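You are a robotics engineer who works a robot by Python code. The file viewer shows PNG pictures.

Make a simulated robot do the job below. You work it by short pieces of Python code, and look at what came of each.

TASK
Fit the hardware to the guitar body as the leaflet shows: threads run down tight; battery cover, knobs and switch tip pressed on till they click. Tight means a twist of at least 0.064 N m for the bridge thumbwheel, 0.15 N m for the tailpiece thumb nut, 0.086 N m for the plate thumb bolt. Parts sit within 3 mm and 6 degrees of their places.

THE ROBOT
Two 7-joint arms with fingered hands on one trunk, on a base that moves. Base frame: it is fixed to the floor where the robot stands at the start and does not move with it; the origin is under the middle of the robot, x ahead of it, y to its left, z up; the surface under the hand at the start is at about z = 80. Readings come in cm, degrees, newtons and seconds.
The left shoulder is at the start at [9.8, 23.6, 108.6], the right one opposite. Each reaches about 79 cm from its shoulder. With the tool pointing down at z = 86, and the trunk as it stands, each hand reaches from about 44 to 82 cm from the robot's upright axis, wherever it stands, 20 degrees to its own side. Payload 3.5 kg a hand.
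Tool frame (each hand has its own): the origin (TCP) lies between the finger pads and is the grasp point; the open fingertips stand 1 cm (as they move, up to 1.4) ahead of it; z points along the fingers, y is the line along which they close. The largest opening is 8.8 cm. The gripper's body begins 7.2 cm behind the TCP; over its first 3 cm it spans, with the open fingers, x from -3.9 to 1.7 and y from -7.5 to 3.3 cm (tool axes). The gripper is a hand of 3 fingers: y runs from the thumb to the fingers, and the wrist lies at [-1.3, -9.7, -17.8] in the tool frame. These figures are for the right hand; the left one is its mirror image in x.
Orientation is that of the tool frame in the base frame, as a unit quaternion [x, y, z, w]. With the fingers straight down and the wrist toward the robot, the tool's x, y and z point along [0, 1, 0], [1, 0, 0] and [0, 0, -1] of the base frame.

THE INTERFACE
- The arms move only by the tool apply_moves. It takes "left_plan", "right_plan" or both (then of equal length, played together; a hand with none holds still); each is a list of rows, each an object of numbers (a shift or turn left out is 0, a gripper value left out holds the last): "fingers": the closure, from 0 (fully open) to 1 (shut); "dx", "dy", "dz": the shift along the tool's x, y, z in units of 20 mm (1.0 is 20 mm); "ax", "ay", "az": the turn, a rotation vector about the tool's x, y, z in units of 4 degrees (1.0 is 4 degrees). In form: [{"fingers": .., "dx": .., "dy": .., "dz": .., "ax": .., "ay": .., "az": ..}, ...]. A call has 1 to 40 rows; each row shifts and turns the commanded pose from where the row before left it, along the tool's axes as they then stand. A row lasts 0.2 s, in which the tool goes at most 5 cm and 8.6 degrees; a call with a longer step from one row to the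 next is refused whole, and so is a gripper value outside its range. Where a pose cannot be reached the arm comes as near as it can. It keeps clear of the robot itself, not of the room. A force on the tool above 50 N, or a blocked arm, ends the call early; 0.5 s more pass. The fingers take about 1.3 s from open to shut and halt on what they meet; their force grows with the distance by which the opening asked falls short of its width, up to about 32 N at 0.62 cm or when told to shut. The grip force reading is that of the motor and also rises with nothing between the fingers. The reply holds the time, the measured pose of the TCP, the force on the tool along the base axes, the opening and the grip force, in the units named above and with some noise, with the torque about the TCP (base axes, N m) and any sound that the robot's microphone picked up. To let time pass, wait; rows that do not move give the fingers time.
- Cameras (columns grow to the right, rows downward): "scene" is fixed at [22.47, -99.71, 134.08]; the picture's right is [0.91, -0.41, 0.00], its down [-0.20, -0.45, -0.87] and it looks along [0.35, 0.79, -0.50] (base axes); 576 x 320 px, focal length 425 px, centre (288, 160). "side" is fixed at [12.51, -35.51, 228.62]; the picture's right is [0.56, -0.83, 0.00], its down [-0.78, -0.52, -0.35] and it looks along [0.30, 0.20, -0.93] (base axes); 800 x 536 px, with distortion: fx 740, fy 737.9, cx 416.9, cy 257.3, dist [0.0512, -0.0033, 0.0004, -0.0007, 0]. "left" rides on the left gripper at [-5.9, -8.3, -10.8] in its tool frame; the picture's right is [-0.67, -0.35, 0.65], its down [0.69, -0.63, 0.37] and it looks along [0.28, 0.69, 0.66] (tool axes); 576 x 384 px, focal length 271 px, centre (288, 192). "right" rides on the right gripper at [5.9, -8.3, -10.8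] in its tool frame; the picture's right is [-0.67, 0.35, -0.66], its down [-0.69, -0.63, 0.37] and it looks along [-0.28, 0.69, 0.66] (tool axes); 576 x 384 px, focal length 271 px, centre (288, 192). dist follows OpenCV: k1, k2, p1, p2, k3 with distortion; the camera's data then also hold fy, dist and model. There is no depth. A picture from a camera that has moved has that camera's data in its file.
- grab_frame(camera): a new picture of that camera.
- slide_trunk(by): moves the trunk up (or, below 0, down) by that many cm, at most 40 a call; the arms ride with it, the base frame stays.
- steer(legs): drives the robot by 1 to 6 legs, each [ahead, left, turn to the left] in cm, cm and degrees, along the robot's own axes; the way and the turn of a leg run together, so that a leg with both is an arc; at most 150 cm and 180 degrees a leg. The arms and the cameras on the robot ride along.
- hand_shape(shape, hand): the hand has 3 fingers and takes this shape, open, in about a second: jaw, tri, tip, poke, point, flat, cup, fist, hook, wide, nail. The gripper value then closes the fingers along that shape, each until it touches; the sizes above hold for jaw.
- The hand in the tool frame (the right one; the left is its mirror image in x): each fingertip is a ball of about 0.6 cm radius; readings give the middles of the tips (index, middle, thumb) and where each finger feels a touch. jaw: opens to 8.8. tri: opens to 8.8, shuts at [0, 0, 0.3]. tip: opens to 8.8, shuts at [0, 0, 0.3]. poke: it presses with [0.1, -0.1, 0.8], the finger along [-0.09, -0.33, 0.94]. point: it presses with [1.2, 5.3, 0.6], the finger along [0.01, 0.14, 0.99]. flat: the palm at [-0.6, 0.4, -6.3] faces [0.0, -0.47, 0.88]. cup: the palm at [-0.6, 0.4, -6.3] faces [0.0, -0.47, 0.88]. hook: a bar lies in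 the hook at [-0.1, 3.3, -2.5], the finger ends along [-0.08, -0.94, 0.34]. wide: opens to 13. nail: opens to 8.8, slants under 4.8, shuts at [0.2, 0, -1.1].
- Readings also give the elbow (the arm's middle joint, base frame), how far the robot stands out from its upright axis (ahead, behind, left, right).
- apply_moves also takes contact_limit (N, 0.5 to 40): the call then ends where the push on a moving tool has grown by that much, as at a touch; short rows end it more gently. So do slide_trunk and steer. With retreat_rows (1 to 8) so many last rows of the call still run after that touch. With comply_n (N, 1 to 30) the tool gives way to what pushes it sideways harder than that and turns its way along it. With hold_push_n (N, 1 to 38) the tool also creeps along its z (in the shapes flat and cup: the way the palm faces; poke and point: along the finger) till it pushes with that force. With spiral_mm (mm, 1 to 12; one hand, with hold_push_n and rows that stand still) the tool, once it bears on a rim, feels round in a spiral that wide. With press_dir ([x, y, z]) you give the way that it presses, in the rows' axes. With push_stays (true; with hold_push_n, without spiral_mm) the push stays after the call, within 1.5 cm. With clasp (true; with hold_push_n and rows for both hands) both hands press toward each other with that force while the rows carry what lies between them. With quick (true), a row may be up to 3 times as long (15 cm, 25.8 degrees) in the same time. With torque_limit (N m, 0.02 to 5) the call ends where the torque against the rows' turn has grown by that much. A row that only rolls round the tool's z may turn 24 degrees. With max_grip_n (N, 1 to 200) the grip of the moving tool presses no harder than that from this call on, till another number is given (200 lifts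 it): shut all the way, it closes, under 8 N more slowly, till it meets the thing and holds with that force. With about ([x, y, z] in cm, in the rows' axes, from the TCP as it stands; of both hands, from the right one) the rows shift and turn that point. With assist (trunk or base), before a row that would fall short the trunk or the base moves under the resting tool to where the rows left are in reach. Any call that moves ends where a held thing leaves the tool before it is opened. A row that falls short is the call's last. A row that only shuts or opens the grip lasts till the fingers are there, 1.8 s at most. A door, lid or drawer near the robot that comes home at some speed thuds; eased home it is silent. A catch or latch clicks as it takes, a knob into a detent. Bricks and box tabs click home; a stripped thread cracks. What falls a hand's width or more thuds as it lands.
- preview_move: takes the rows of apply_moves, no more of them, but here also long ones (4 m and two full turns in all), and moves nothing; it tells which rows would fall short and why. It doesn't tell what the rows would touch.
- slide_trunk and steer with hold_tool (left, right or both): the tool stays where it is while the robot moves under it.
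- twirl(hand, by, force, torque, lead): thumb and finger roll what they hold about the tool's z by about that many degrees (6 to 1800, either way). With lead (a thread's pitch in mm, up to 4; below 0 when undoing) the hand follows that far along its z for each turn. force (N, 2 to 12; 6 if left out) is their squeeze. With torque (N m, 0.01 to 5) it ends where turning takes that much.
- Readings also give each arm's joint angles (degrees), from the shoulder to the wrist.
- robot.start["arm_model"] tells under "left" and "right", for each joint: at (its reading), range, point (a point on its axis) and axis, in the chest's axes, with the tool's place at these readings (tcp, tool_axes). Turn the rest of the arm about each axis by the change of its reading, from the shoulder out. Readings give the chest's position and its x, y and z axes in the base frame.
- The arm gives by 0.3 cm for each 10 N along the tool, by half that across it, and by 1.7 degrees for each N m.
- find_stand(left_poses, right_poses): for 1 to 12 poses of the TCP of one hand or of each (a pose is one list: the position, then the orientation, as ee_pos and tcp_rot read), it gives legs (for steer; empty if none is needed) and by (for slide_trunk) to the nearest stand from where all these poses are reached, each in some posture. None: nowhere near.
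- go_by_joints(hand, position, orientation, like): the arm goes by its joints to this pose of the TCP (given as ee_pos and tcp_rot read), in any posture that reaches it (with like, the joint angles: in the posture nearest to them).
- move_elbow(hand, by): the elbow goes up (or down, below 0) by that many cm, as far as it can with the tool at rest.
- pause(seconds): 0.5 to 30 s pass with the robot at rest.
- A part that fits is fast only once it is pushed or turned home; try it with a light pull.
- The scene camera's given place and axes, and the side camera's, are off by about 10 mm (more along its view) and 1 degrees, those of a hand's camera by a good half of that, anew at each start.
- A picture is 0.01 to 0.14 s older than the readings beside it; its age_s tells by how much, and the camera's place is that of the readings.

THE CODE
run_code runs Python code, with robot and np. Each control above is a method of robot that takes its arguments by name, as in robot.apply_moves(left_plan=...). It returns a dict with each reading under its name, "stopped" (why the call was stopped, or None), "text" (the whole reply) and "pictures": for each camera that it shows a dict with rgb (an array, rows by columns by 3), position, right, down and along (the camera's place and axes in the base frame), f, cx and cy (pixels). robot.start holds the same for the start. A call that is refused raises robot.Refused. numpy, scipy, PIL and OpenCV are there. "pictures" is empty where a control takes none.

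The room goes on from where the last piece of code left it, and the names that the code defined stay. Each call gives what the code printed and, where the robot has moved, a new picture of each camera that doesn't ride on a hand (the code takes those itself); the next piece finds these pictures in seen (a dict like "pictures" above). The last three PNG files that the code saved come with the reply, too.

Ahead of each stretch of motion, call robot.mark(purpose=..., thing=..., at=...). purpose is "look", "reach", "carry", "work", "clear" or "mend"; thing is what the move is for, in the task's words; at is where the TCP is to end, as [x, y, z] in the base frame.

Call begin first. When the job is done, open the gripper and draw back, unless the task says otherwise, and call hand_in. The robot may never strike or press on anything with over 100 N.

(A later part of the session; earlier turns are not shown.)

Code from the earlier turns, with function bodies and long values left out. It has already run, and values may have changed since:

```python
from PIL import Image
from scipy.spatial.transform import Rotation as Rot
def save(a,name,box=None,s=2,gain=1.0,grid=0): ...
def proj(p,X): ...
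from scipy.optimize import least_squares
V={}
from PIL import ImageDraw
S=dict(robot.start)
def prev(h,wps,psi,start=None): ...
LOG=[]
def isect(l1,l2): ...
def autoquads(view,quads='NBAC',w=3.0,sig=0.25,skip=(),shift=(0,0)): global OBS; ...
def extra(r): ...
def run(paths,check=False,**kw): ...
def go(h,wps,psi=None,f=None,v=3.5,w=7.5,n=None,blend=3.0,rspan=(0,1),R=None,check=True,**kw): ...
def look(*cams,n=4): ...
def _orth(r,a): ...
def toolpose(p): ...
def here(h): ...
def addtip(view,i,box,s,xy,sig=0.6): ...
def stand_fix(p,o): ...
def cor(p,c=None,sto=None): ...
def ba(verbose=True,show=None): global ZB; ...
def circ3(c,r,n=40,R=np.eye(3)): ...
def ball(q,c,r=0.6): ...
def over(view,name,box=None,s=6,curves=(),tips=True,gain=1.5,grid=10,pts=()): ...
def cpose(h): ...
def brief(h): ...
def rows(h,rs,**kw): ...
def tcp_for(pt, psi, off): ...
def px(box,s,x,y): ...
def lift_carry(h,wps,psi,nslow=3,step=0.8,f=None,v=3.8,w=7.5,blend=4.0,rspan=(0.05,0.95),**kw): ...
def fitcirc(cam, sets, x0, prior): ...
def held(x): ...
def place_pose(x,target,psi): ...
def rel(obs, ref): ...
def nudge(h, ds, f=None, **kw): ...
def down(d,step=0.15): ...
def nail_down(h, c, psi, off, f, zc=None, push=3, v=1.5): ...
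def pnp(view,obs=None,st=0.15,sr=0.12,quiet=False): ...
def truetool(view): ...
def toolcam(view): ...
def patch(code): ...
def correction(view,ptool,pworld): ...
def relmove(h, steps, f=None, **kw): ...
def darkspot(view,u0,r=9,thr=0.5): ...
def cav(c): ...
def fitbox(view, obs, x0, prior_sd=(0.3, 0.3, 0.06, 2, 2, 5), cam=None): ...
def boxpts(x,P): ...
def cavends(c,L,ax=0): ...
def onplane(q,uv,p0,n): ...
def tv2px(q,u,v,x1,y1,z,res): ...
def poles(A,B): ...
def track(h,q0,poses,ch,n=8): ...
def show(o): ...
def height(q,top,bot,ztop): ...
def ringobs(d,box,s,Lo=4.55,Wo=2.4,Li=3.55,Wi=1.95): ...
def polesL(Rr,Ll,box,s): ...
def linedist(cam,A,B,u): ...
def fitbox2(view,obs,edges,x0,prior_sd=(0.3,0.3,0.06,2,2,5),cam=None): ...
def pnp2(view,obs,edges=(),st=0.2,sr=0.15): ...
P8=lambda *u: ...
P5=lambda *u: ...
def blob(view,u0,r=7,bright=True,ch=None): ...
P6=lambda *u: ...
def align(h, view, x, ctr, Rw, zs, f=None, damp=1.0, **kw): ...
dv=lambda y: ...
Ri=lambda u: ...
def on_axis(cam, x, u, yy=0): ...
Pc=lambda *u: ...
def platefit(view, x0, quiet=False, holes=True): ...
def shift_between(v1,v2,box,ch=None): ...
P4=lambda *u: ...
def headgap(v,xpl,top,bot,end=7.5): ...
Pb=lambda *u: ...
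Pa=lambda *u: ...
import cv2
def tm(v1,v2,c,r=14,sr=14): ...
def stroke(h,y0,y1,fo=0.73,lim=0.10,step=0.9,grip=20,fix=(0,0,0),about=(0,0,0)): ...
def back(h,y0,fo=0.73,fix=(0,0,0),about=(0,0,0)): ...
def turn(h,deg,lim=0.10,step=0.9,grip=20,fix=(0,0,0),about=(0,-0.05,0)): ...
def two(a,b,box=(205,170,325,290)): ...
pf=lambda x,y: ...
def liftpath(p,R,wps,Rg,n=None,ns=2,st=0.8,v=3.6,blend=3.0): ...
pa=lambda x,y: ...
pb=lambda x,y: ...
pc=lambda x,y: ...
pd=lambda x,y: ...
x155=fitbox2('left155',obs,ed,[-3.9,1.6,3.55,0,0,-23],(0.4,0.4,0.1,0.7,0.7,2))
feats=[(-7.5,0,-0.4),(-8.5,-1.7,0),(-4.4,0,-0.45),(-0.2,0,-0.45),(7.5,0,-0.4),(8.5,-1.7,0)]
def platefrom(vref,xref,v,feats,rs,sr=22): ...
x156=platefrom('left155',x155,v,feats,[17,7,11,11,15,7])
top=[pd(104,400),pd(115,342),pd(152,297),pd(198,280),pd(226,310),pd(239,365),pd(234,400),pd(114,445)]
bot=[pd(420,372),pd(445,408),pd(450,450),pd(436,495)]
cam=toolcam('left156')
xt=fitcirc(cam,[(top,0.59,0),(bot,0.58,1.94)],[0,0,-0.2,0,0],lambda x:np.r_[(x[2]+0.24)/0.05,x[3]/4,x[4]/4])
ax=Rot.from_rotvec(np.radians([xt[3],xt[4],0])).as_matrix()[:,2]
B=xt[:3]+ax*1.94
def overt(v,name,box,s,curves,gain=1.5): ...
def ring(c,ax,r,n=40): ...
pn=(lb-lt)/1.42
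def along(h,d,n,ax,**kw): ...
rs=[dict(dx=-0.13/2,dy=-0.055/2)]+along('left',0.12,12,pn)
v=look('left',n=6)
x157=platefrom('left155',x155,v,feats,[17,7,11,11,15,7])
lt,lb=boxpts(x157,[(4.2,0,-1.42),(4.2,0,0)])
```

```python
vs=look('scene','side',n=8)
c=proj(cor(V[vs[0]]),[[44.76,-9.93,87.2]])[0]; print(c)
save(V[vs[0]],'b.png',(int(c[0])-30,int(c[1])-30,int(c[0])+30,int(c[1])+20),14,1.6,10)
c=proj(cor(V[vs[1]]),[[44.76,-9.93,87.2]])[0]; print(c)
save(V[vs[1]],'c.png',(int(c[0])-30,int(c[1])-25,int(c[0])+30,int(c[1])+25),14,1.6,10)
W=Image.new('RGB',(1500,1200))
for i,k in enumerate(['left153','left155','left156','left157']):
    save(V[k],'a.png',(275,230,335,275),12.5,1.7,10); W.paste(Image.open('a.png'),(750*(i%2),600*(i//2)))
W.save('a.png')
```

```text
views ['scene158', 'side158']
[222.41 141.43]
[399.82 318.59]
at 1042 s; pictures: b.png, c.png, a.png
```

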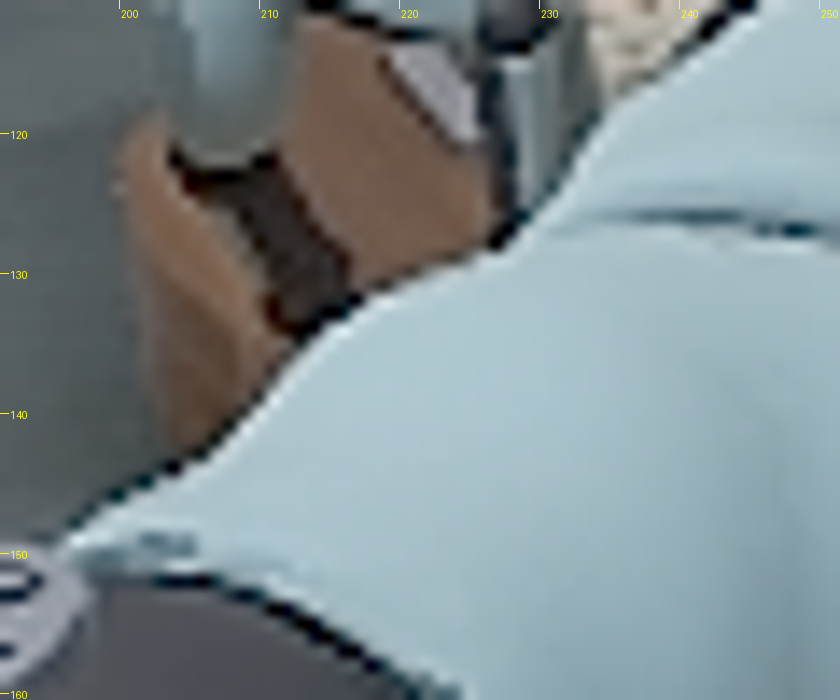

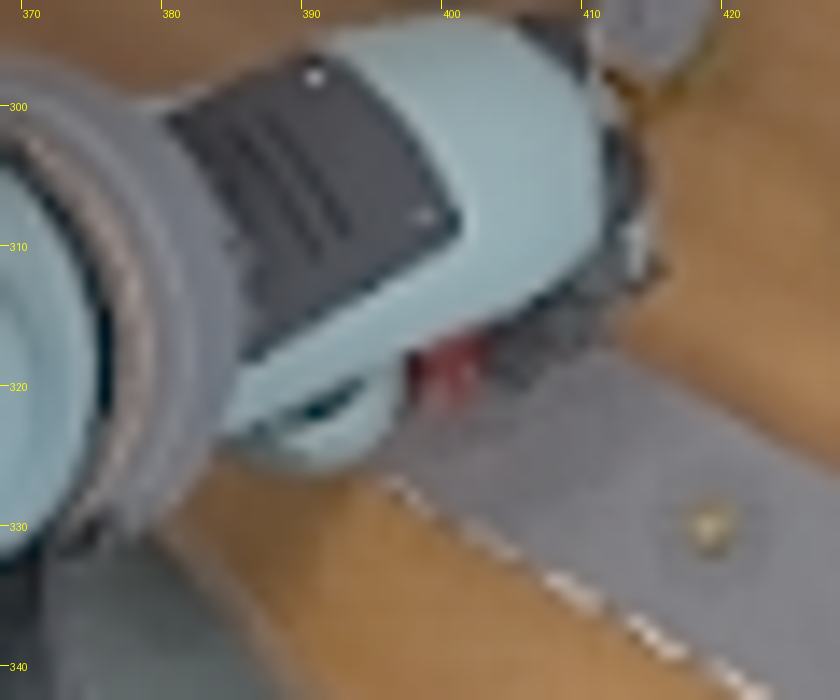

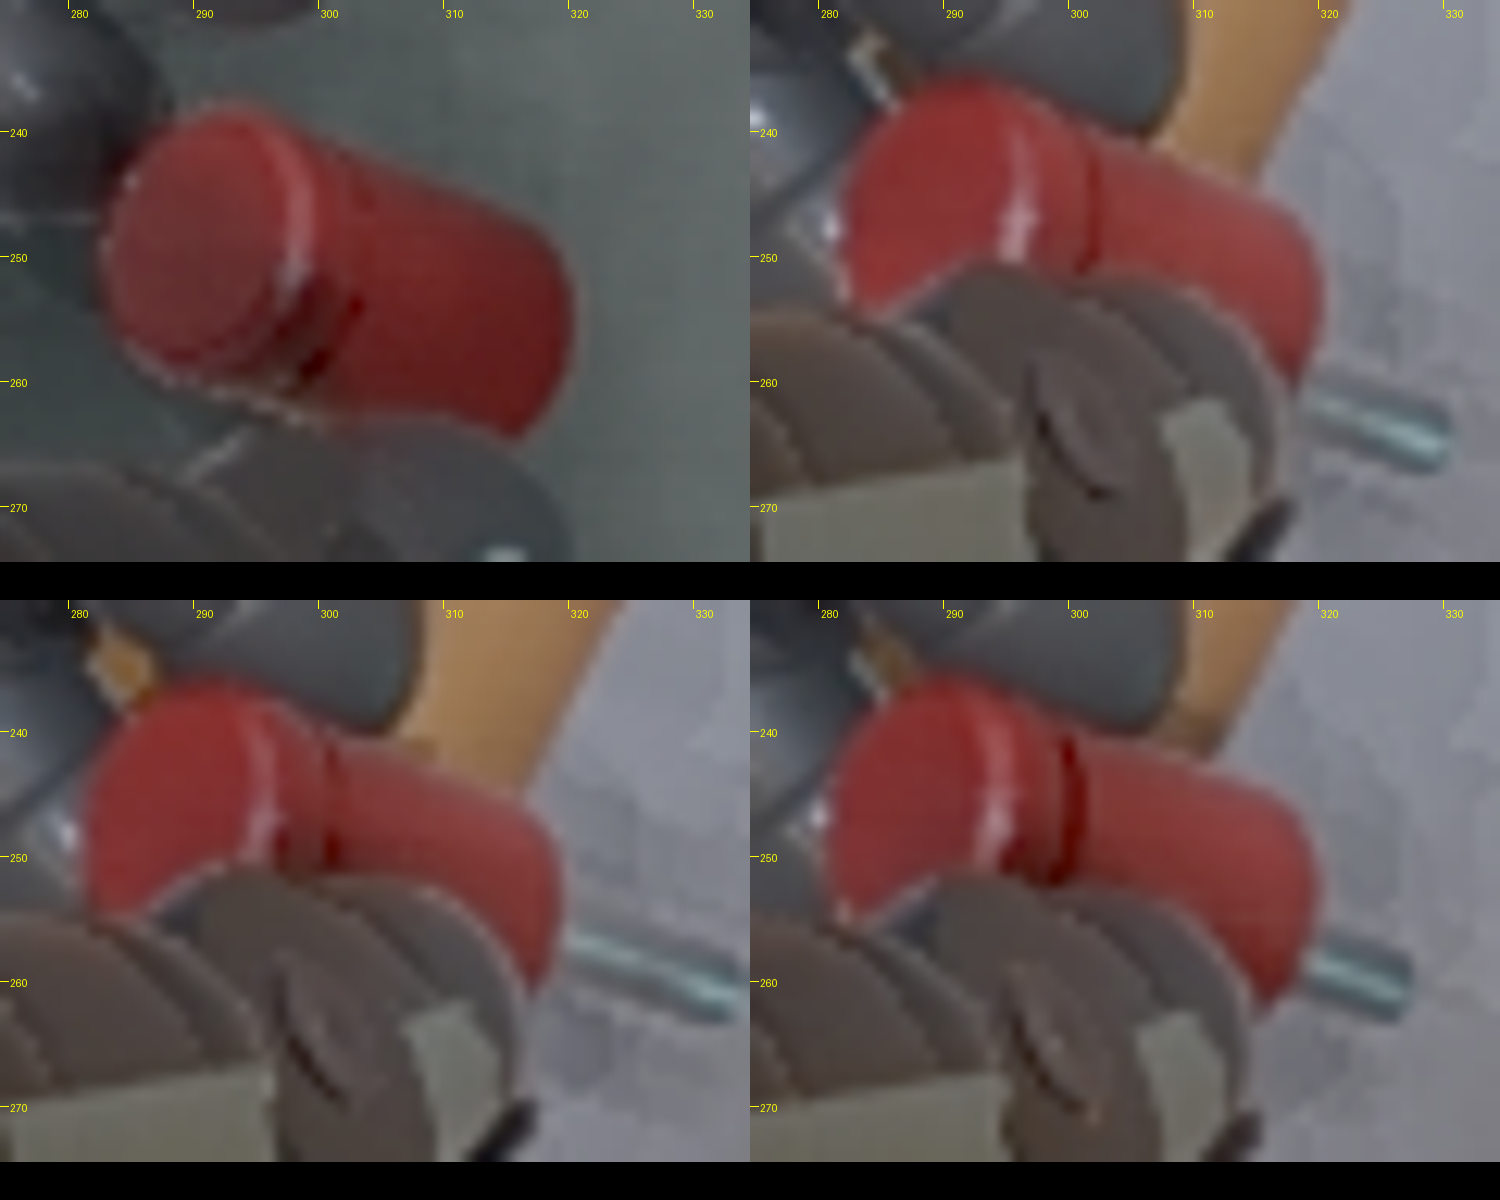

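```python
from scipy.ndimage import map_coordinates
def rededges(v,box=(274,228,328,270)):
    a=V[v]['rgb'].astype(np.float32)[box[1]:box[3],box[0]:box[2]]
    m=(a[...,0]-a[...,1])/(a[...,0]+a[...,1]+10)
    up=cv2.resize(m,None,fx=8,fy=8,interpolation=cv2.INTER_CUBIC)
    return up
def silhouette(cam,x,r,L,n=72):
    ax=Rot.from_rotvec(np.radians([x[3],x[4],0])).as_matrix()[:,2]
    P=proj(cam,np.array(ring(x[:3],ax,r,n)+ring(x[:3]+ax*L,ax,r,n))).astype(np.float32)
    return cv2.convexHull(P).reshape(-1,2)
W=Image.new('RGB',(1500,1200))
for i,k in enumerate(['left153','left155','left156','left157']):
    up=rededges(k); W.paste(Image.fromarray(np.clip(up*400+40,0,255).astype(np.uint8)).resize((750,583)),(750*(i%2),600*(i//2)))
W.save('a.png')
pe=lambda x,y:px((275,230),12.5,x,y)
top=[pe(76,268),pe(80,190),pe(118,118),pe(190,72),pe(228,105),pe(246,165),pe(243,215),pe(86,310)]
bot=[pe(535,200),pe(562,240),pe(570,290),pe(555,360),pe(520,415)]
cam=toolcam('left157')
for z0 in(-0.26,-0.34):
    xt2=fitcirc(cam,[(top,0.59,0),(bot,0.58,1.94)],[0,0,-0.2,0,0],lambda x:np.r_[(x[2]-z0)/0.02,x[3]/8,x[4]/8])
    ax2=Rot.from_rotvec(np.radians([xt2[3],xt2[4],0])).as_matrix()[:,2]; B2=xt2[:3]+ax2*1.94; print('bottom',B2,'lever off axis',lt-(B2+ax2*((lt-B2)@ax2)),'gap',(lt-B2)@ax2)
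```

```text
[ 0.05  0.19 -0.26  7.18 -7.39] [0.01 0.02 0.02 0.93 0.63] rms 0.47
bottom [-0.19 -0.05  1.65] lever off axis [0.1  0.03 0.02] gap -0.14993072115584158
[ 0.02  0.13 -0.33  6.8  -7.21] [0.01 0.02 0.02 0.93 0.63] rms 0.53
bottom [-0.23 -0.1   1.58] lever off axis [0.14 0.08 0.03] gap -0.08765635166733789
at 1042 s; pictures: a.png
```

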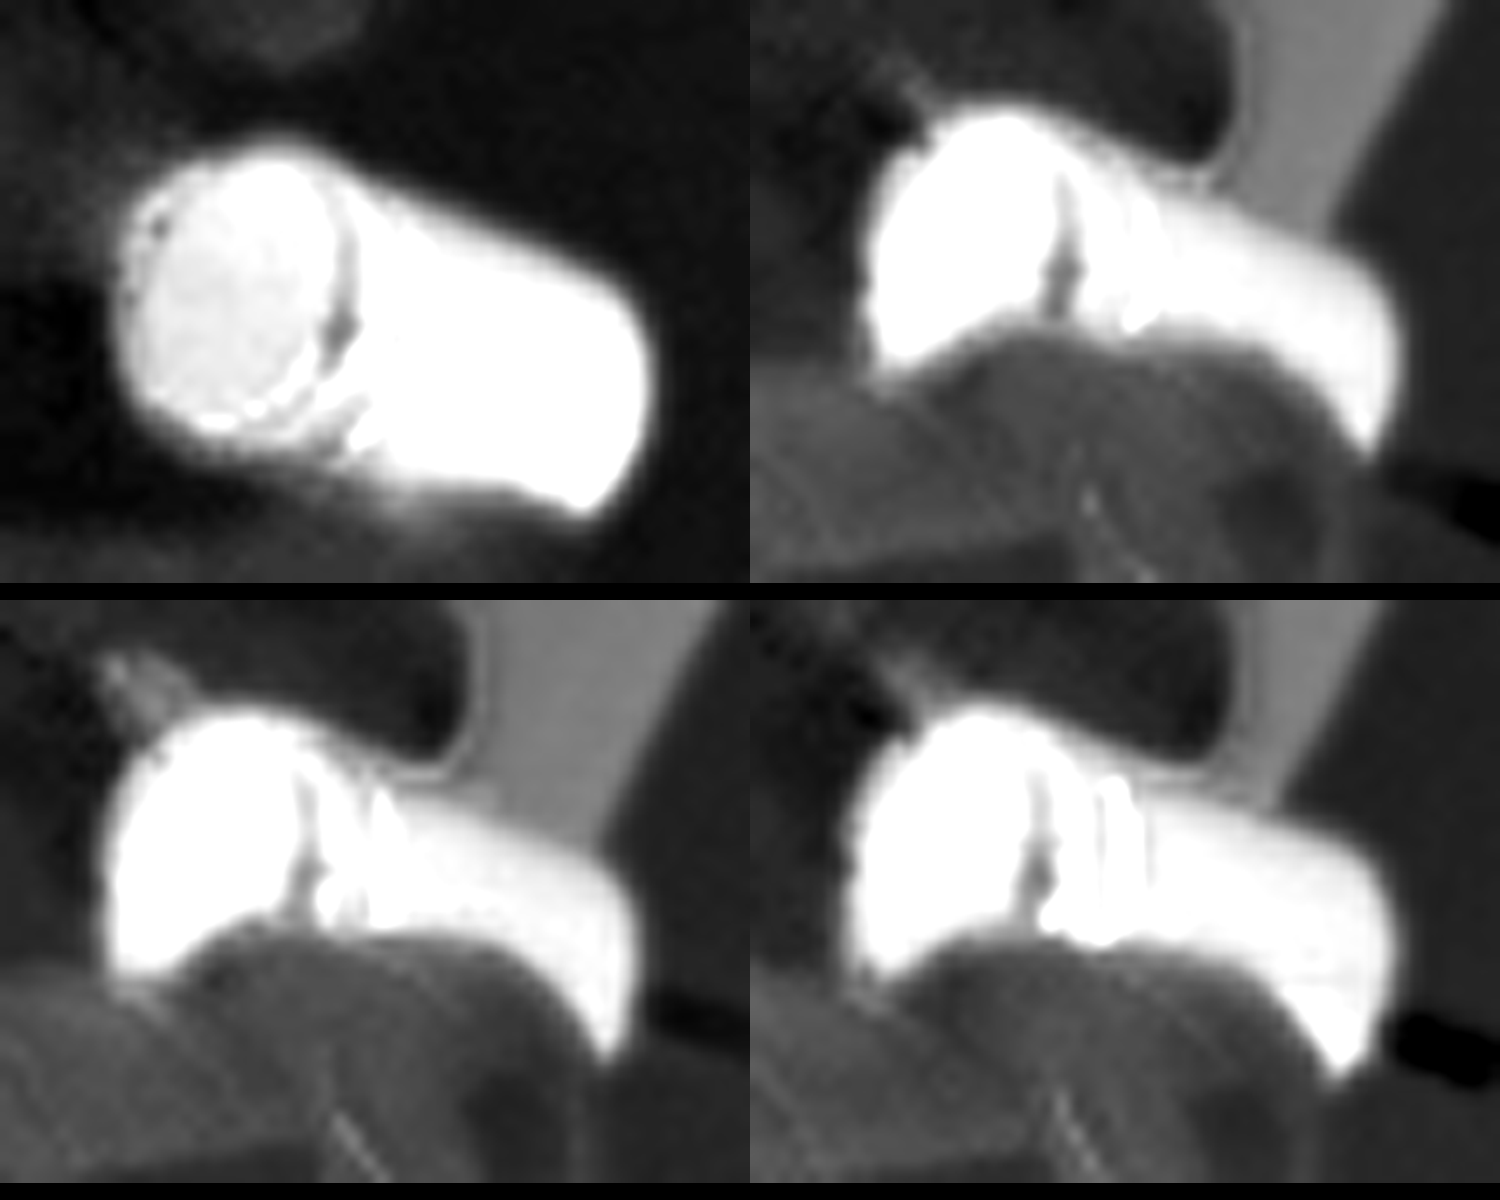

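```python
rs=[dict(dx=-0.12/2,dy=-0.07/2),{}]+along('left',0.1,10,pn)
rows('left',rs,contact_limit=3)
v=look('left',n=6)
x159=platefrom('left155',x155,v,feats,[17,7,11,11,15,7])
lt,lb=boxpts(x159,[(4.2,0,-1.42),(4.2,0,0)]); print(lt,lb)
overt(v,'a.png',(275,225,345,275),13,[(ring(xt[:3],ax,0.59),'yellow'),(ring(B,ax,0.58),'yellow'),(ring(lt,pn,0.2,20),'cyan'),(ring(lb,pn,0.2,20),'cyan')])
```

```text
left t=1043.6 pos [ 44.69 -10.06  88.7 ] (read [44.66, -10.06, 88.63] ) yaw -19.8 tilt [4.3 1.9] F [-0.2, -0.6, 0.4] T [0.03, -0.02, 0.01] w 0.42 grip 6.7 tips [[-0.79, 0.71, 0.26], [0.73, 0.39, 0.32], [-0.13, -0.97, 0.16]] q [103, 51, -62, 133, 98, -116, 120] el [39.0, 22.0, 103.0]
  >> left_touch: [[-0.53, 0.42, 0.3], [0.46, 0.25, 0.49], [-0.07, -0.65, 0.28]]
  >> right_touch: [[0.5, 0.81, 0.29], [-0.55, 0.86, 0.11], [0.0, -0.98, 0.19]]
  >> left joints allow a turn about the tool's z of: [130.0, -80.0]
  >> stopped in row 6 (left hand): the force on the tool changed by as much as was asked; the commanded pose now lies on the row's line, as far along as the tool got
views ['left159']
left159 [0.96, 0.98, 0.93, 0.92, 0.94, 0.97] guess [ -3.86   1.62   2.82   4.26  -2.67 -22.97] fit [ -3.93   1.64   2.79   3.95  -2.52 -23.01] [ 0.3 -0.2 -0.6 -0.2  0.3  0.2  0.3  0.2  0.2  0.  -0.4 -0.1 -0.2  0.1]
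[0.02 0.07 1.5 ] [-0.06 -0.01  2.91]
at 1044 s; pictures: scene, side, a.png
```

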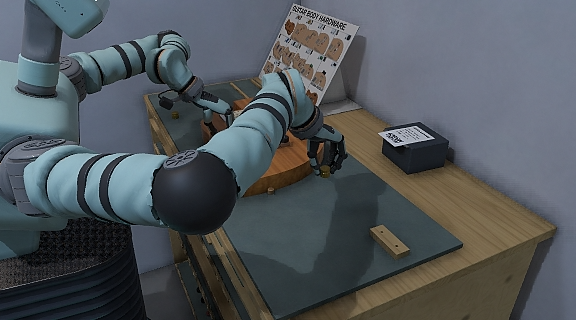

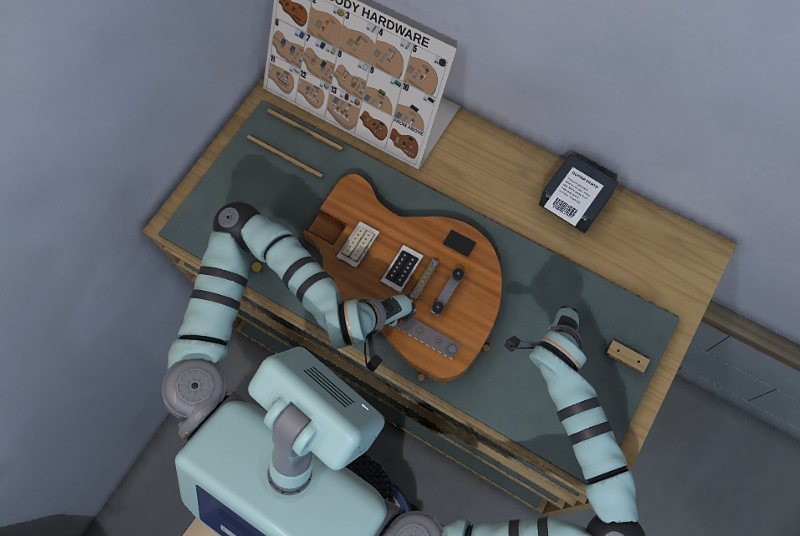

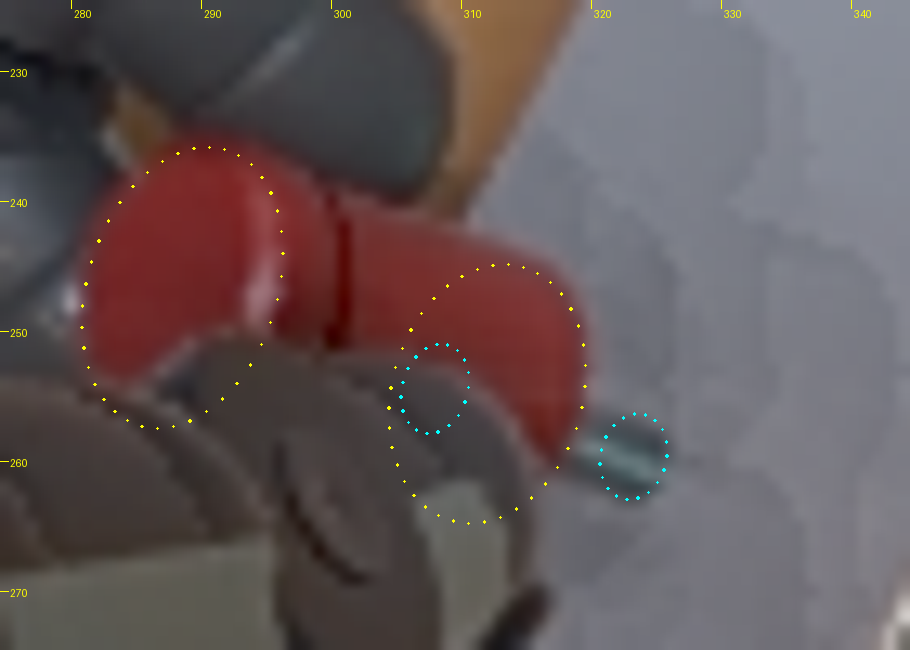

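```python
save(V['left159'],'a.png',(275,230,335,275),16,1.7,10)
T=np.array([L['left_touch'] for L in LOG[-6:] if 'left_touch' in L and L['left_gripper_width']<0.8 and all(isinstance(t,list) for t in L['left_touch'])],float); print(T.shape); m=T.mean(0); print(m)
s=least_squares(lambda c:np.linalg.norm(m[:,:2]-c[:2],axis=1)-c[2],[0,0,0.6]); print('touch centre',s.x)
```

```text
(5, 3, 3)
[[-0.47  0.4   0.31]
 [ 0.38  0.23  0.42]
 [-0.09 -0.63  0.21]]
touch centre [-0.12 -0.06  0.57]
at 1044 s; pictures: a.png
```

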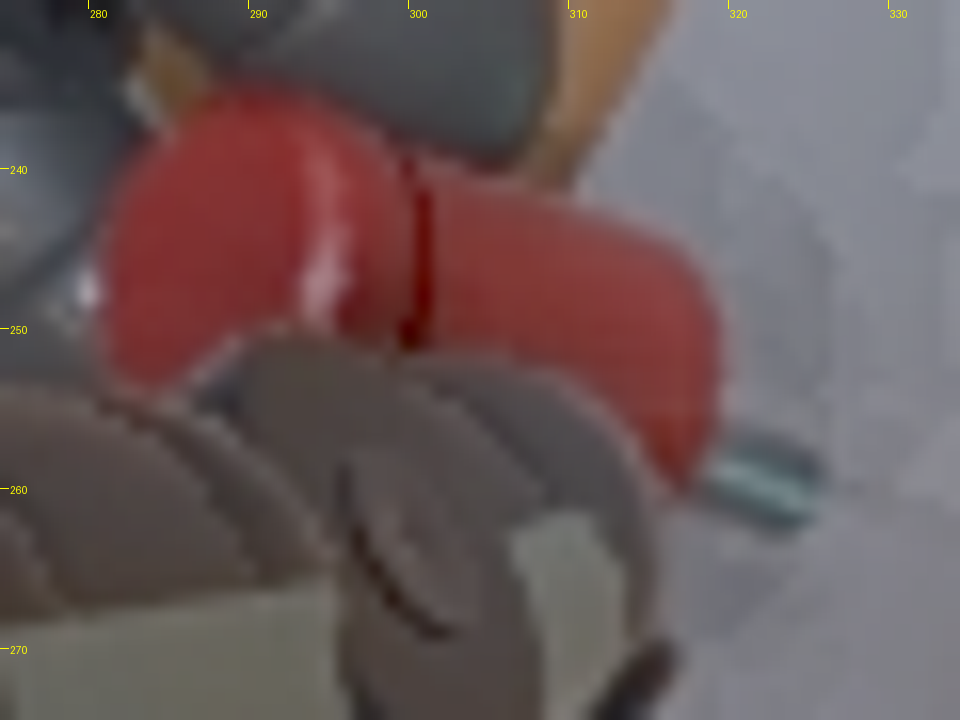

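```python
pe=lambda x,y:px((275,230),16,x,y)
top=[pe(100,330),pe(108,230),pe(150,145),pe(240,88),pe(295,125),pe(322,200),pe(322,280),pe(112,385)]
bot=[pe(680,245),pe(712,295),pe(725,370),pe(715,430),pe(690,490)]
cam=toolcam('left159')
for z0 in(-0.3,-0.38,-0.46):
    xt2=fitcirc(cam,[(top,0.59,0),(bot,0.58,1.94)],[0,0,-0.2,0,0],lambda x:np.r_[(x[2]-z0)/0.01,x[3]/8,x[4]/8])
    ax2=Rot.from_rotvec(np.radians([xt2[3],xt2[4],0])).as_matrix()[:,2]; B2=xt2[:3]+ax2*1.94; print('   at grip',xt2[:3]+ax2*(0.31-xt2[2]),'bottom',B2,'lever off axis',lt-(B2+ax2*((lt-B2)@ax2)),'gap',(lt-B2)@ax2)
```

```text
[ 0.01  0.15 -0.3   4.9  -6.33] [0.01 0.02 0.01 0.95 0.64] rms 0.55
   at grip [-0.06  0.1   0.3 ] bottom [-0.21 -0.02  1.62] lever off axis [0.2  0.08 0.03] gap -0.15534328085985935
[-0.03  0.09 -0.38  4.49 -6.1 ] [0.01 0.02 0.01 0.95 0.64] rms 0.68
   at grip [-0.11  0.03  0.3 ] bottom [-0.24 -0.06  1.55] lever off axis [0.25 0.13 0.04] gap -0.08509198473013121
[-0.07  0.02 -0.46  4.03 -5.86] [0.01 0.02 0.01 0.95 0.64] rms 0.86
   at grip [-0.15 -0.03  0.3 ] bottom [-0.27 -0.11  1.47] lever off axis [0.29 0.18 0.04] gap -0.013377596031333048
at 1044 s; pictures: none, as the robot has not moved
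```

```python
robot.mark(purpose='mend',thing='switch tip',at=[44.95,-9.85,88.85])
rs=along('left',-0.17,1,pn)+[dict(dx=0.13/2,dy=0.08/2,ay=1.1/4),dict(dx=0.12/2,dy=0.07/2,ay=1.1/4)]
rows('left',rs,about=[-0.27,-0.11,1.47])
v=look('left',n=6)
x160=platefrom('left155',x155,v,feats,[17,7,11,11,15,7])
lt,lb=boxpts(x160,[(4.2,0,-1.42),(4.2,0,0)]); print(lt,lb); pn=(lb-lt)/1.42
save(V[v],'a.png',(275,230,335,275),16,1.7,10)
```

```text
left t=1044.6 pos [ 44.85 -10.03  88.97] (read [44.98, -9.94, 88.96] ) yaw -20.0 tilt [4.8 3.6] F [0.0, 0.3, 0.6] T [-0.01, 0.02, 0.0] w 0.46 grip 5.1 tips [[-0.73, 0.83, 0.28], [0.86, 0.46, 0.32], [-0.13, -0.97, 0.16]] q [105, 50, -63, 133, 99, -117, 120] el [39.0, 22.0, 103.0]
  >> left_touch: [[-0.5, 0.45, 0.25], [0.51, 0.23, 0.28], [0.0, -0.61, 0.21]]
  >> right_touch: [[0.55, 0.8, 0.3], [-0.61, 0.93, 0.23], [-0.07, -0.98, 0.17]]
  >> left joints allow a turn about the tool's z of: [130.0, -80.0]
views ['left160']
left160 [0.93, 0.95, 0.9, 0.89, 0.94, 0.98] guess [ -4.04   1.48   2.95   4.54  -4.49 -23.08] fit [ -4.17   1.44   2.82   4.19  -4.38 -23.13] [ 0.3  0.1 -0.5 -0.3  0.2  0.1  0.3  0.2  0.  -0.2 -0.2  0.1 -0.3  0.1]
[-0.2  -0.14  1.66] [-0.32 -0.21  3.07]
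at 1045 s; pictures: scene, side, a.png
```

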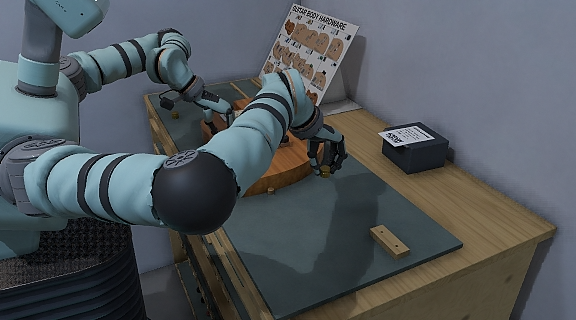

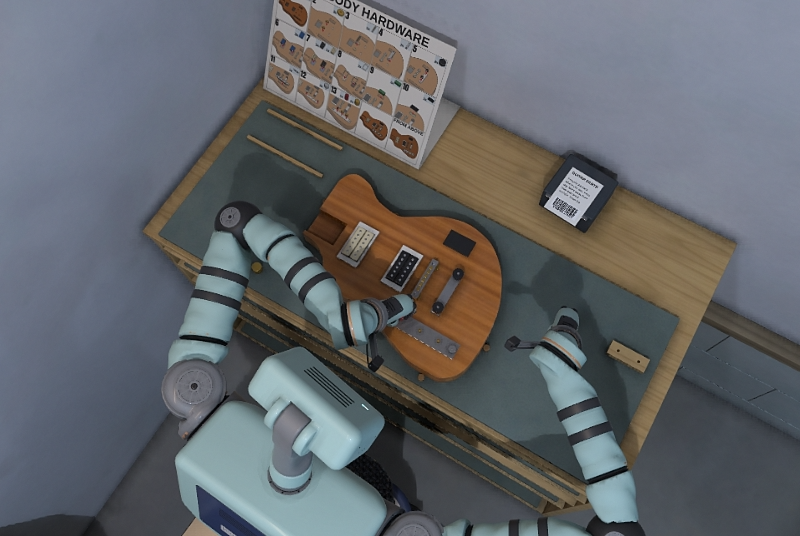

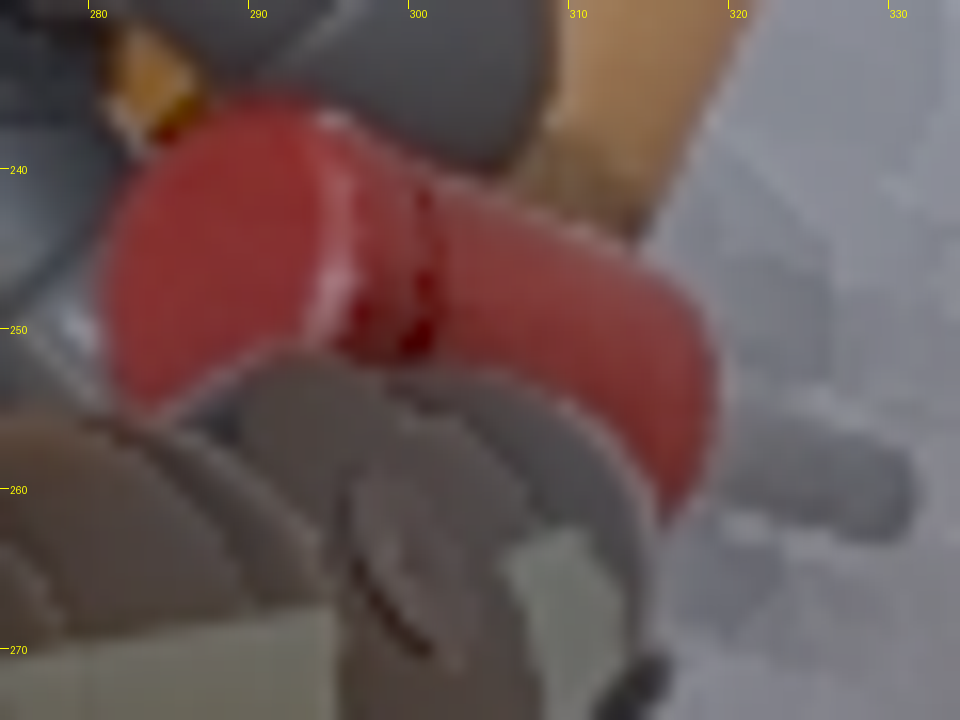

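```python
top=[pe(98,345),pe(108,245),pe(152,155),pe(250,95),pe(305,125),pe(338,210),pe(335,290),pe(118,405)]
bot=[pe(675,280),pe(708,330),pe(720,395),pe(708,460),pe(672,525)]
cam=toolcam('left160')
for z0 in(-0.38,-0.44):
    xt2=fitcirc(cam,[(top,0.59,0),(bot,0.58,1.94)],[0,0,-0.2,0,0],lambda x:np.r_[(x[2]-z0)/0.01,x[3]/8,x[4]/8])
    ax2=Rot.from_rotvec(np.radians([xt2[3],xt2[4],0])).as_matrix()[:,2]; B2=xt2[:3]+ax2*1.94; print('   at grip',xt2[:3]+ax2*(0.31-xt2[2]),'bottom',B2,'lever off bottom (along plate normal)',lt-(B2+pn*((lt-B2)@pn)),'gap',(lt-B2)@pn)
overt('left160','a.png',(275,225,345,275),13,[(ring(xt2[:3],ax2,0.59),'yellow'),(ring(B2,ax2,0.58),'yellow'),([B2+pn*t for t in np.linspace(0,1.6,17)],'yellow'),(ring(lt,pn,0.2,20),'cyan'),(ring(lb,pn,0.2,20),'cyan')])
```

```text
[-0.05  0.05 -0.38  4.98 -2.47] [0.01 0.02 0.01 0.93 0.64] rms 0.48
   at grip [-0.08 -0.01  0.31] bottom [-0.14 -0.12  1.55] lever off bottom (along plate normal) [-0.05 -0.01 -0.01] gap 0.11429132664641137
[-0.08  0.   -0.44  4.66 -2.3 ] [0.01 0.02 0.01 0.93 0.64] rms 0.6
   at grip [-0.11 -0.06  0.31] bottom [-0.16 -0.15  1.49] lever off bottom (along plate normal) [-0.02  0.03 -0.  ] gap 0.16784543351771383
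at 1045 s; pictures: a.png
```

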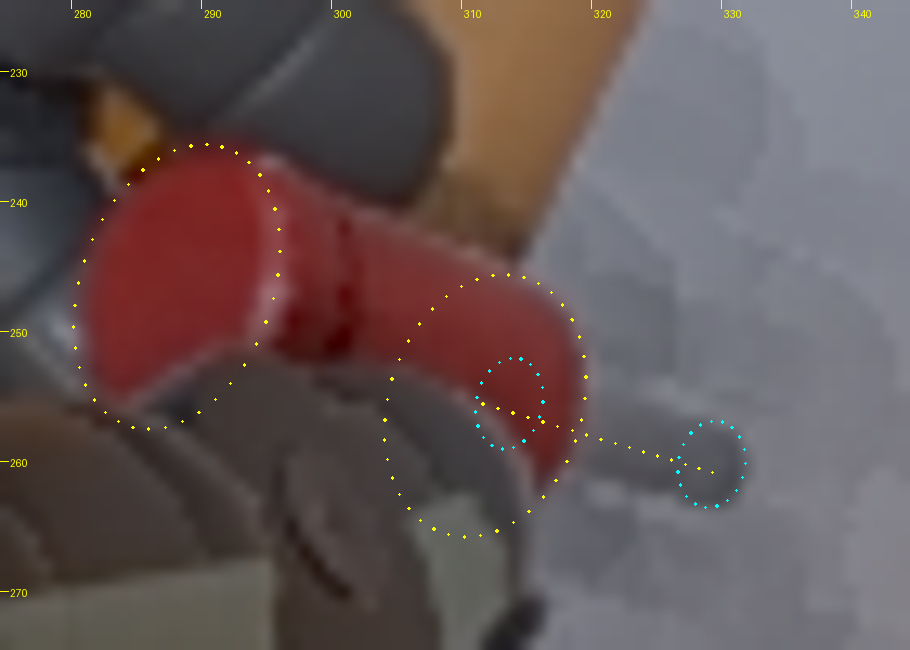

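```python
robot.mark(purpose='carry',thing='switch tip',at=[44.9,-9.95,87.5])
rs=along('left',0.12,14,pn); rs[0]['dx']-=0.015
rows('left',rs,contact_limit=2.6)
v=look('left',n=6)
x161=platefrom('left155',x155,v,feats,[17,7,11,11,15,7])
lt,lb=boxpts(x161,[(4.2,0,-1.42),(4.2,0,0)]); print(lt,lb); pn=(lb-lt)/1.42
overt(v,'a.png',(275,225,345,275),13,[(ring(xt2[:3],ax2,0.59),'yellow'),(ring(B2,ax2,0.58),'yellow'),(ring(lt,pn,0.2,20),'cyan'),(ring(lb,pn,0.2,20),'cyan')])
```

```text
left t=1048.0 pos [44.86 -9.85 87.3 ] (read [44.96, -9.9, 87.39] ) yaw -20.1 tilt [4.8 3.6] F [0.5, -0.5, 0.0] T [-0.03, -0.01, -0.01] w 0.37 grip 6.2 tips [[-0.78, 0.7, 0.35], [0.66, 0.42, 0.32], [-0.02, -1.01, 0.19]] q [103, 50, -64, 133, 96, -116, 120] el [39.0, 22.0, 102.0]
  >> left_touch: [[-0.46, 0.38, 0.35], [0.47, 0.18, 0.41], [0.1, -0.62, 0.3]]
  >> right_touch: [[0.51, 0.84, 0.39], [-0.61, 1.03, 0.24], [-0.1, -0.87, 0.14]]
  >> left joints allow a turn about the tool's z of: [140.0, -70.0]
  >> stopped in row 14 (left hand): the force on the tool changed by as much as was asked; the commanded pose now lies on the row's line, as far along as the tool got
views ['left161']
left161 [0.91, 0.97, 0.85, 0.84, 0.89, 0.97] guess [ -4.07   1.64   1.28   4.53  -4.45 -23.17] fit [ -4.07   1.58   1.28   3.68  -4.2  -23.17] [ 0.4  0.  -0.9 -0.5  0.5  0.3  0.5  0.3  0.4 -0.1 -0.7  0.  -0.6  0.2]
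[-0.1  -0.01  0.11] [-0.22 -0.08  1.52]
at 1048 s; pictures: scene, side, a.png
```

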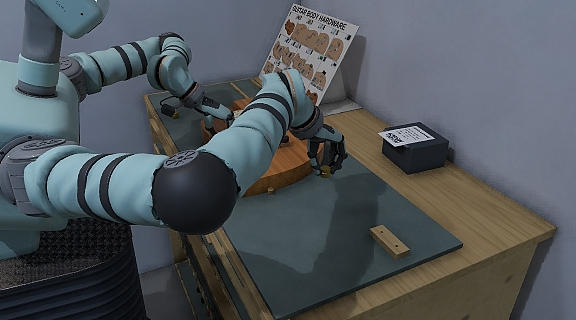

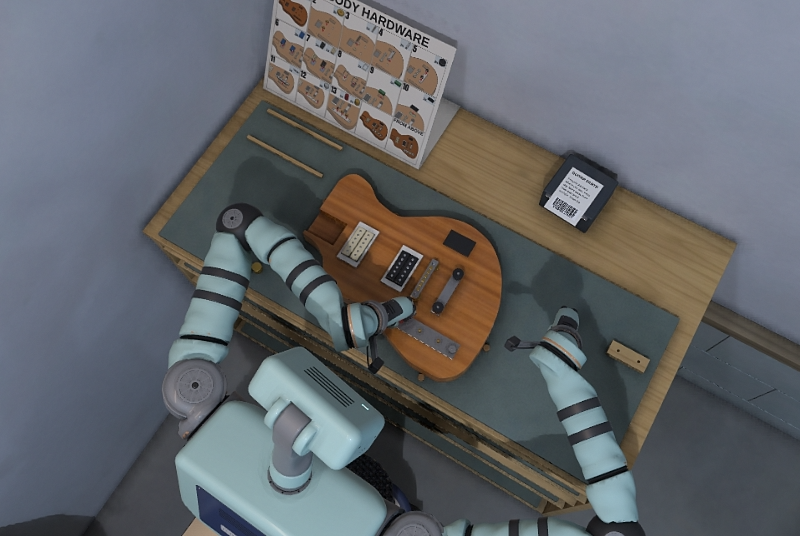

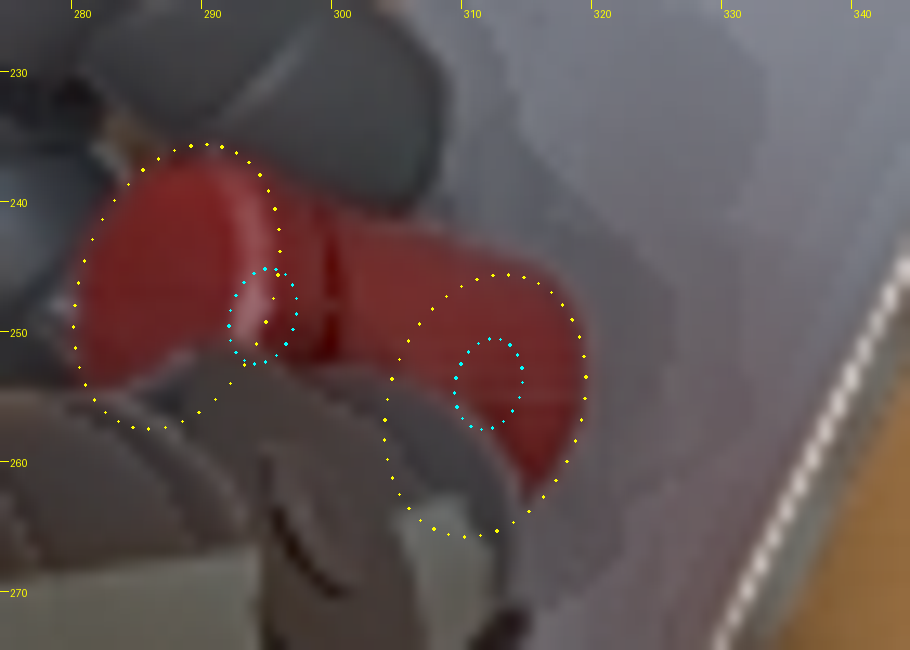

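```python
robot.mark(purpose='work',thing='switch tip',at=[44.9,-9.9,87.2])
rows('left',[dict(fingers=1.0),{}],max_grip_n=15)
rows('left',along('left',0.1,10,pn),contact_limit=14)
v=look('left',n=6)
x162=platefrom('left155',x155,v,feats,[17,7,11,11,15,7])
lt,lb=boxpts(x162,[(4.2,0,-1.42),(4.2,0,0)]); print(lt,lb)
overt(v,'a.png',(275,225,345,275),13,[(ring(lt,pn,0.2,20),'cyan'),(ring(lb,pn,0.58,40),'cyan')])
```

```text
left t=1048.7 pos [44.82 -9.86 87.32] (read [44.92, -9.92, 87.4] ) yaw -20.1 tilt [4.8 3.6] F [-0.6, 0.3, -0.5] T [-0.01, 0.02, 0.02] w 0.33 grip 10.5 tips [[-0.78, 0.7, 0.35], [0.79, 0.07, 0.21], [0.08, -0.98, 0.23]] q [103, 50, -64, 133, 96, -116, 120] el [39.0, 22.0, 102.0]
  >> left_mean force: [0.14, -0.24, -0.27]
  >> left_touch: [[-0.49, 0.5, 0.32], [0.52, 0.36, 0.15], [0.12, -0.45, 0.21]]
  >> right_mean force: [0.29, 0.02, -0.72]
  >> right_touch: [[0.45, 0.81, 0.29], [-0.67, 0.99, 0.18], [0.01, -0.91, 0.16]]
  >> left joints allow a turn about the tool's z of: [140.0, -70.0]
left t=1051.3 pos [44.82 -9.88 87.07] (read [44.8, -9.91, 87.18] ) yaw -20.0 tilt [5.  3.5] F [-2.0, 2.2, 3.7] T [-0.03, 0.01, -0.01] w 0.1 grip 15.2 tips [[-0.55, 0.72, 0.27], [0.77, 0.05, 0.2], [-0.02, -0.81, 0.2]] q [102, 50, -64, 134, 95, -116, 120] el [40.0, 22.0, 102.0]
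  >> left_touch: [[-0.5, 0.59, 0.26], [0.42, 0.28, 0.19], [0.09, -0.37, 0.14]]
  >> right_touch: [[0.51, 0.76, 0.29], [-0.63, 1.0, 0.23], [0.03, -0.81, 0.18]]
  >> left joints allow a turn about the tool's z of: [140.0, -70.0]
  >> heard: snap
  >> stopped in row 10 (left hand): the force on the tool changed by as much as was asked; the commanded pose now lies on the row's line, as far along as the tool got
views ['left162']
left162 [0.9, 0.96, 0.83, 0.82, 0.86, 0.95] guess [ -4.01   1.67   1.07   4.72  -4.36 -23.11] fit [ -4.05   1.68   1.01   3.78  -4.06 -23.11] [ 0.3  0.1 -0.9 -0.6  0.5  0.4  0.6  0.3  0.4  0.  -0.8 -0.1 -0.7  0.2]
[-0.08  0.1  -0.17] [-0.2   0.02  1.24]
at 1051 s; pictures: scene, side, a.png
```

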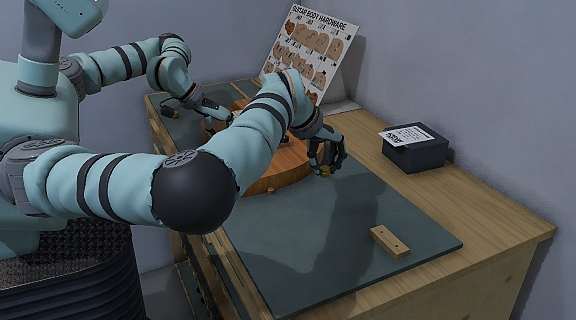

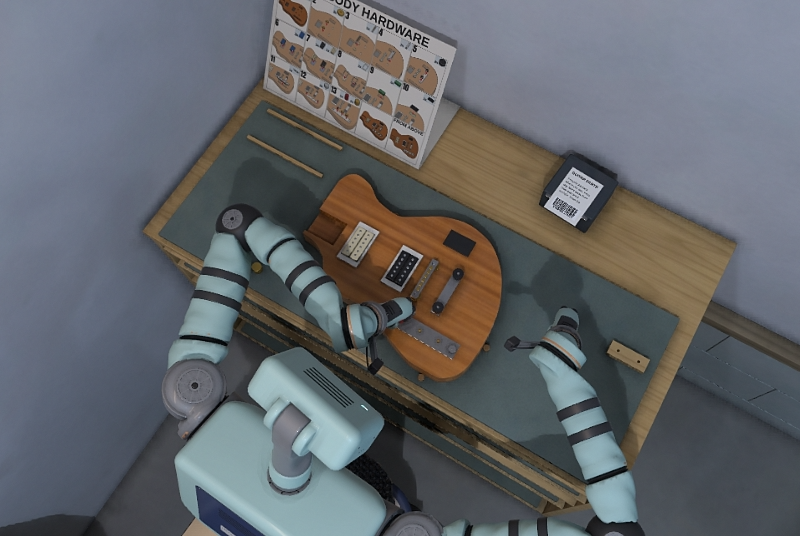

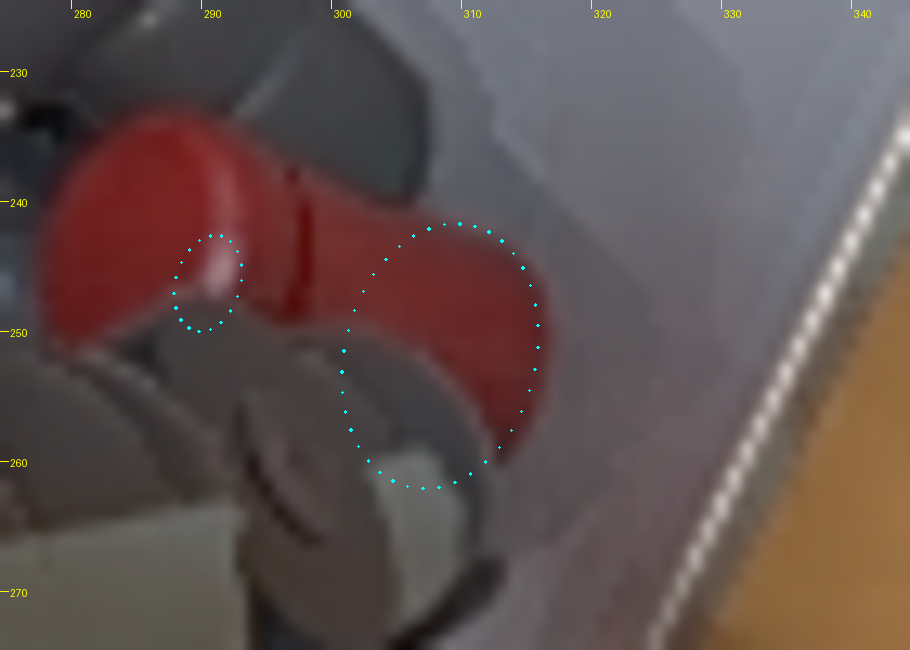

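```python
rows('left',along('left',-0.06,4,pn)+[{},{}],contact_limit=6)
print(S.get('left_mean force'))
v=look('left',n=4)
x163=platefrom('left155',x155,v,feats,[17,7,11,11,15,7])
lt,lb=boxpts(x163,[(4.2,0,-1.42),(4.2,0,0)]); print(lt,lb)
overt(v,'a.png',(275,225,345,275),13,[(ring(lt,pn,0.2,20),'cyan'),(ring(lb,pn,0.58,40),'cyan')])
# knob 1
c=proj(cor(V['side151']),[[38.6,22.25,82.9]])[0]; print(c)
save(V['side151'],'b.png',(int(c[0])-15,int(c[1])-15,int(c[0])+15,int(c[1])+15),24,1.5,10)
for psi in(-70,-55,-40,-20,0):
    print('L knob1',psi,prev('left',[(44.8,-9,91),(39,20,90),(38.6,22.25,82.6),(38.6,22.25,90),(45,-14.3,90),(45,-14.3,87.2)],[-20,psi,psi,psi,-30,-30])['text'].split('\n')[0][:400])
```

```text
left t=1052.7 pos [44.8  -9.83 87.11] (read [44.77, -9.86, 87.22] ) yaw -20.0 tilt [4.9 3.6] F [-1.1, 3.5, -1.2] T [0.01, -0.04, 0.04] w 0.06 grip 14.4 tips [[-0.74, 0.51, 0.28], [0.77, 0.05, 0.2], [0.0, -0.61, 0.16]] q [103, 50, -64, 134, 95, -116, 120] el [39.0, 22.0, 102.0]
  >> left_mean force: [-0.93, 3.14, -0.83]
  >> left_touch: [[-0.66, 0.37, 0.26], [0.38, 0.24, 0.0], [0.05, -0.35, 0.18]]
  >> right_mean force: [0.15, 0.23, -0.36]
  >> right_touch: [[0.44, 0.76, 0.35], [-0.56, 0.99, 0.22], [-0.06, -0.81, 0.25]]
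  >> left joints allow a turn about the tool's z of: [140.0, -70.0]
[-0.93, 3.14, -0.83]
views ['left163']
left163 [0.9, 0.97, 0.82, 0.81, 0.87, 0.95] guess [ -4.05   1.69   1.1    4.65  -4.41 -23.04] fit [ -4.1    1.72   1.03   3.67  -4.09 -23.11] [ 0.4  0.1 -0.9 -0.6  0.5  0.4  0.5  0.3  0.4 -0.1 -0.8  0.  -0.7  0.2]
[-0.13  0.14 -0.14] [-0.25  0.07  1.27]
[256.02 266.37]
L knob1 -70 every row is in reach
L knob1 -55 every row is in reach
L knob1 -40 every row is in reach
L knob1 -20 every row is in reach
L knob1 0 left hand would fall short: row 2, 3, 4, 5, 6 (row 2: joint 4, 6 at its end (1 is at the shoulder); short by 14.8 cm and 10.0 degrees; another posture of the arm reaches the last pose; with assist the robot looks for a place from which the rows are in reach)
at 1053 s; pictures: scene, side, a.png, b.png
```

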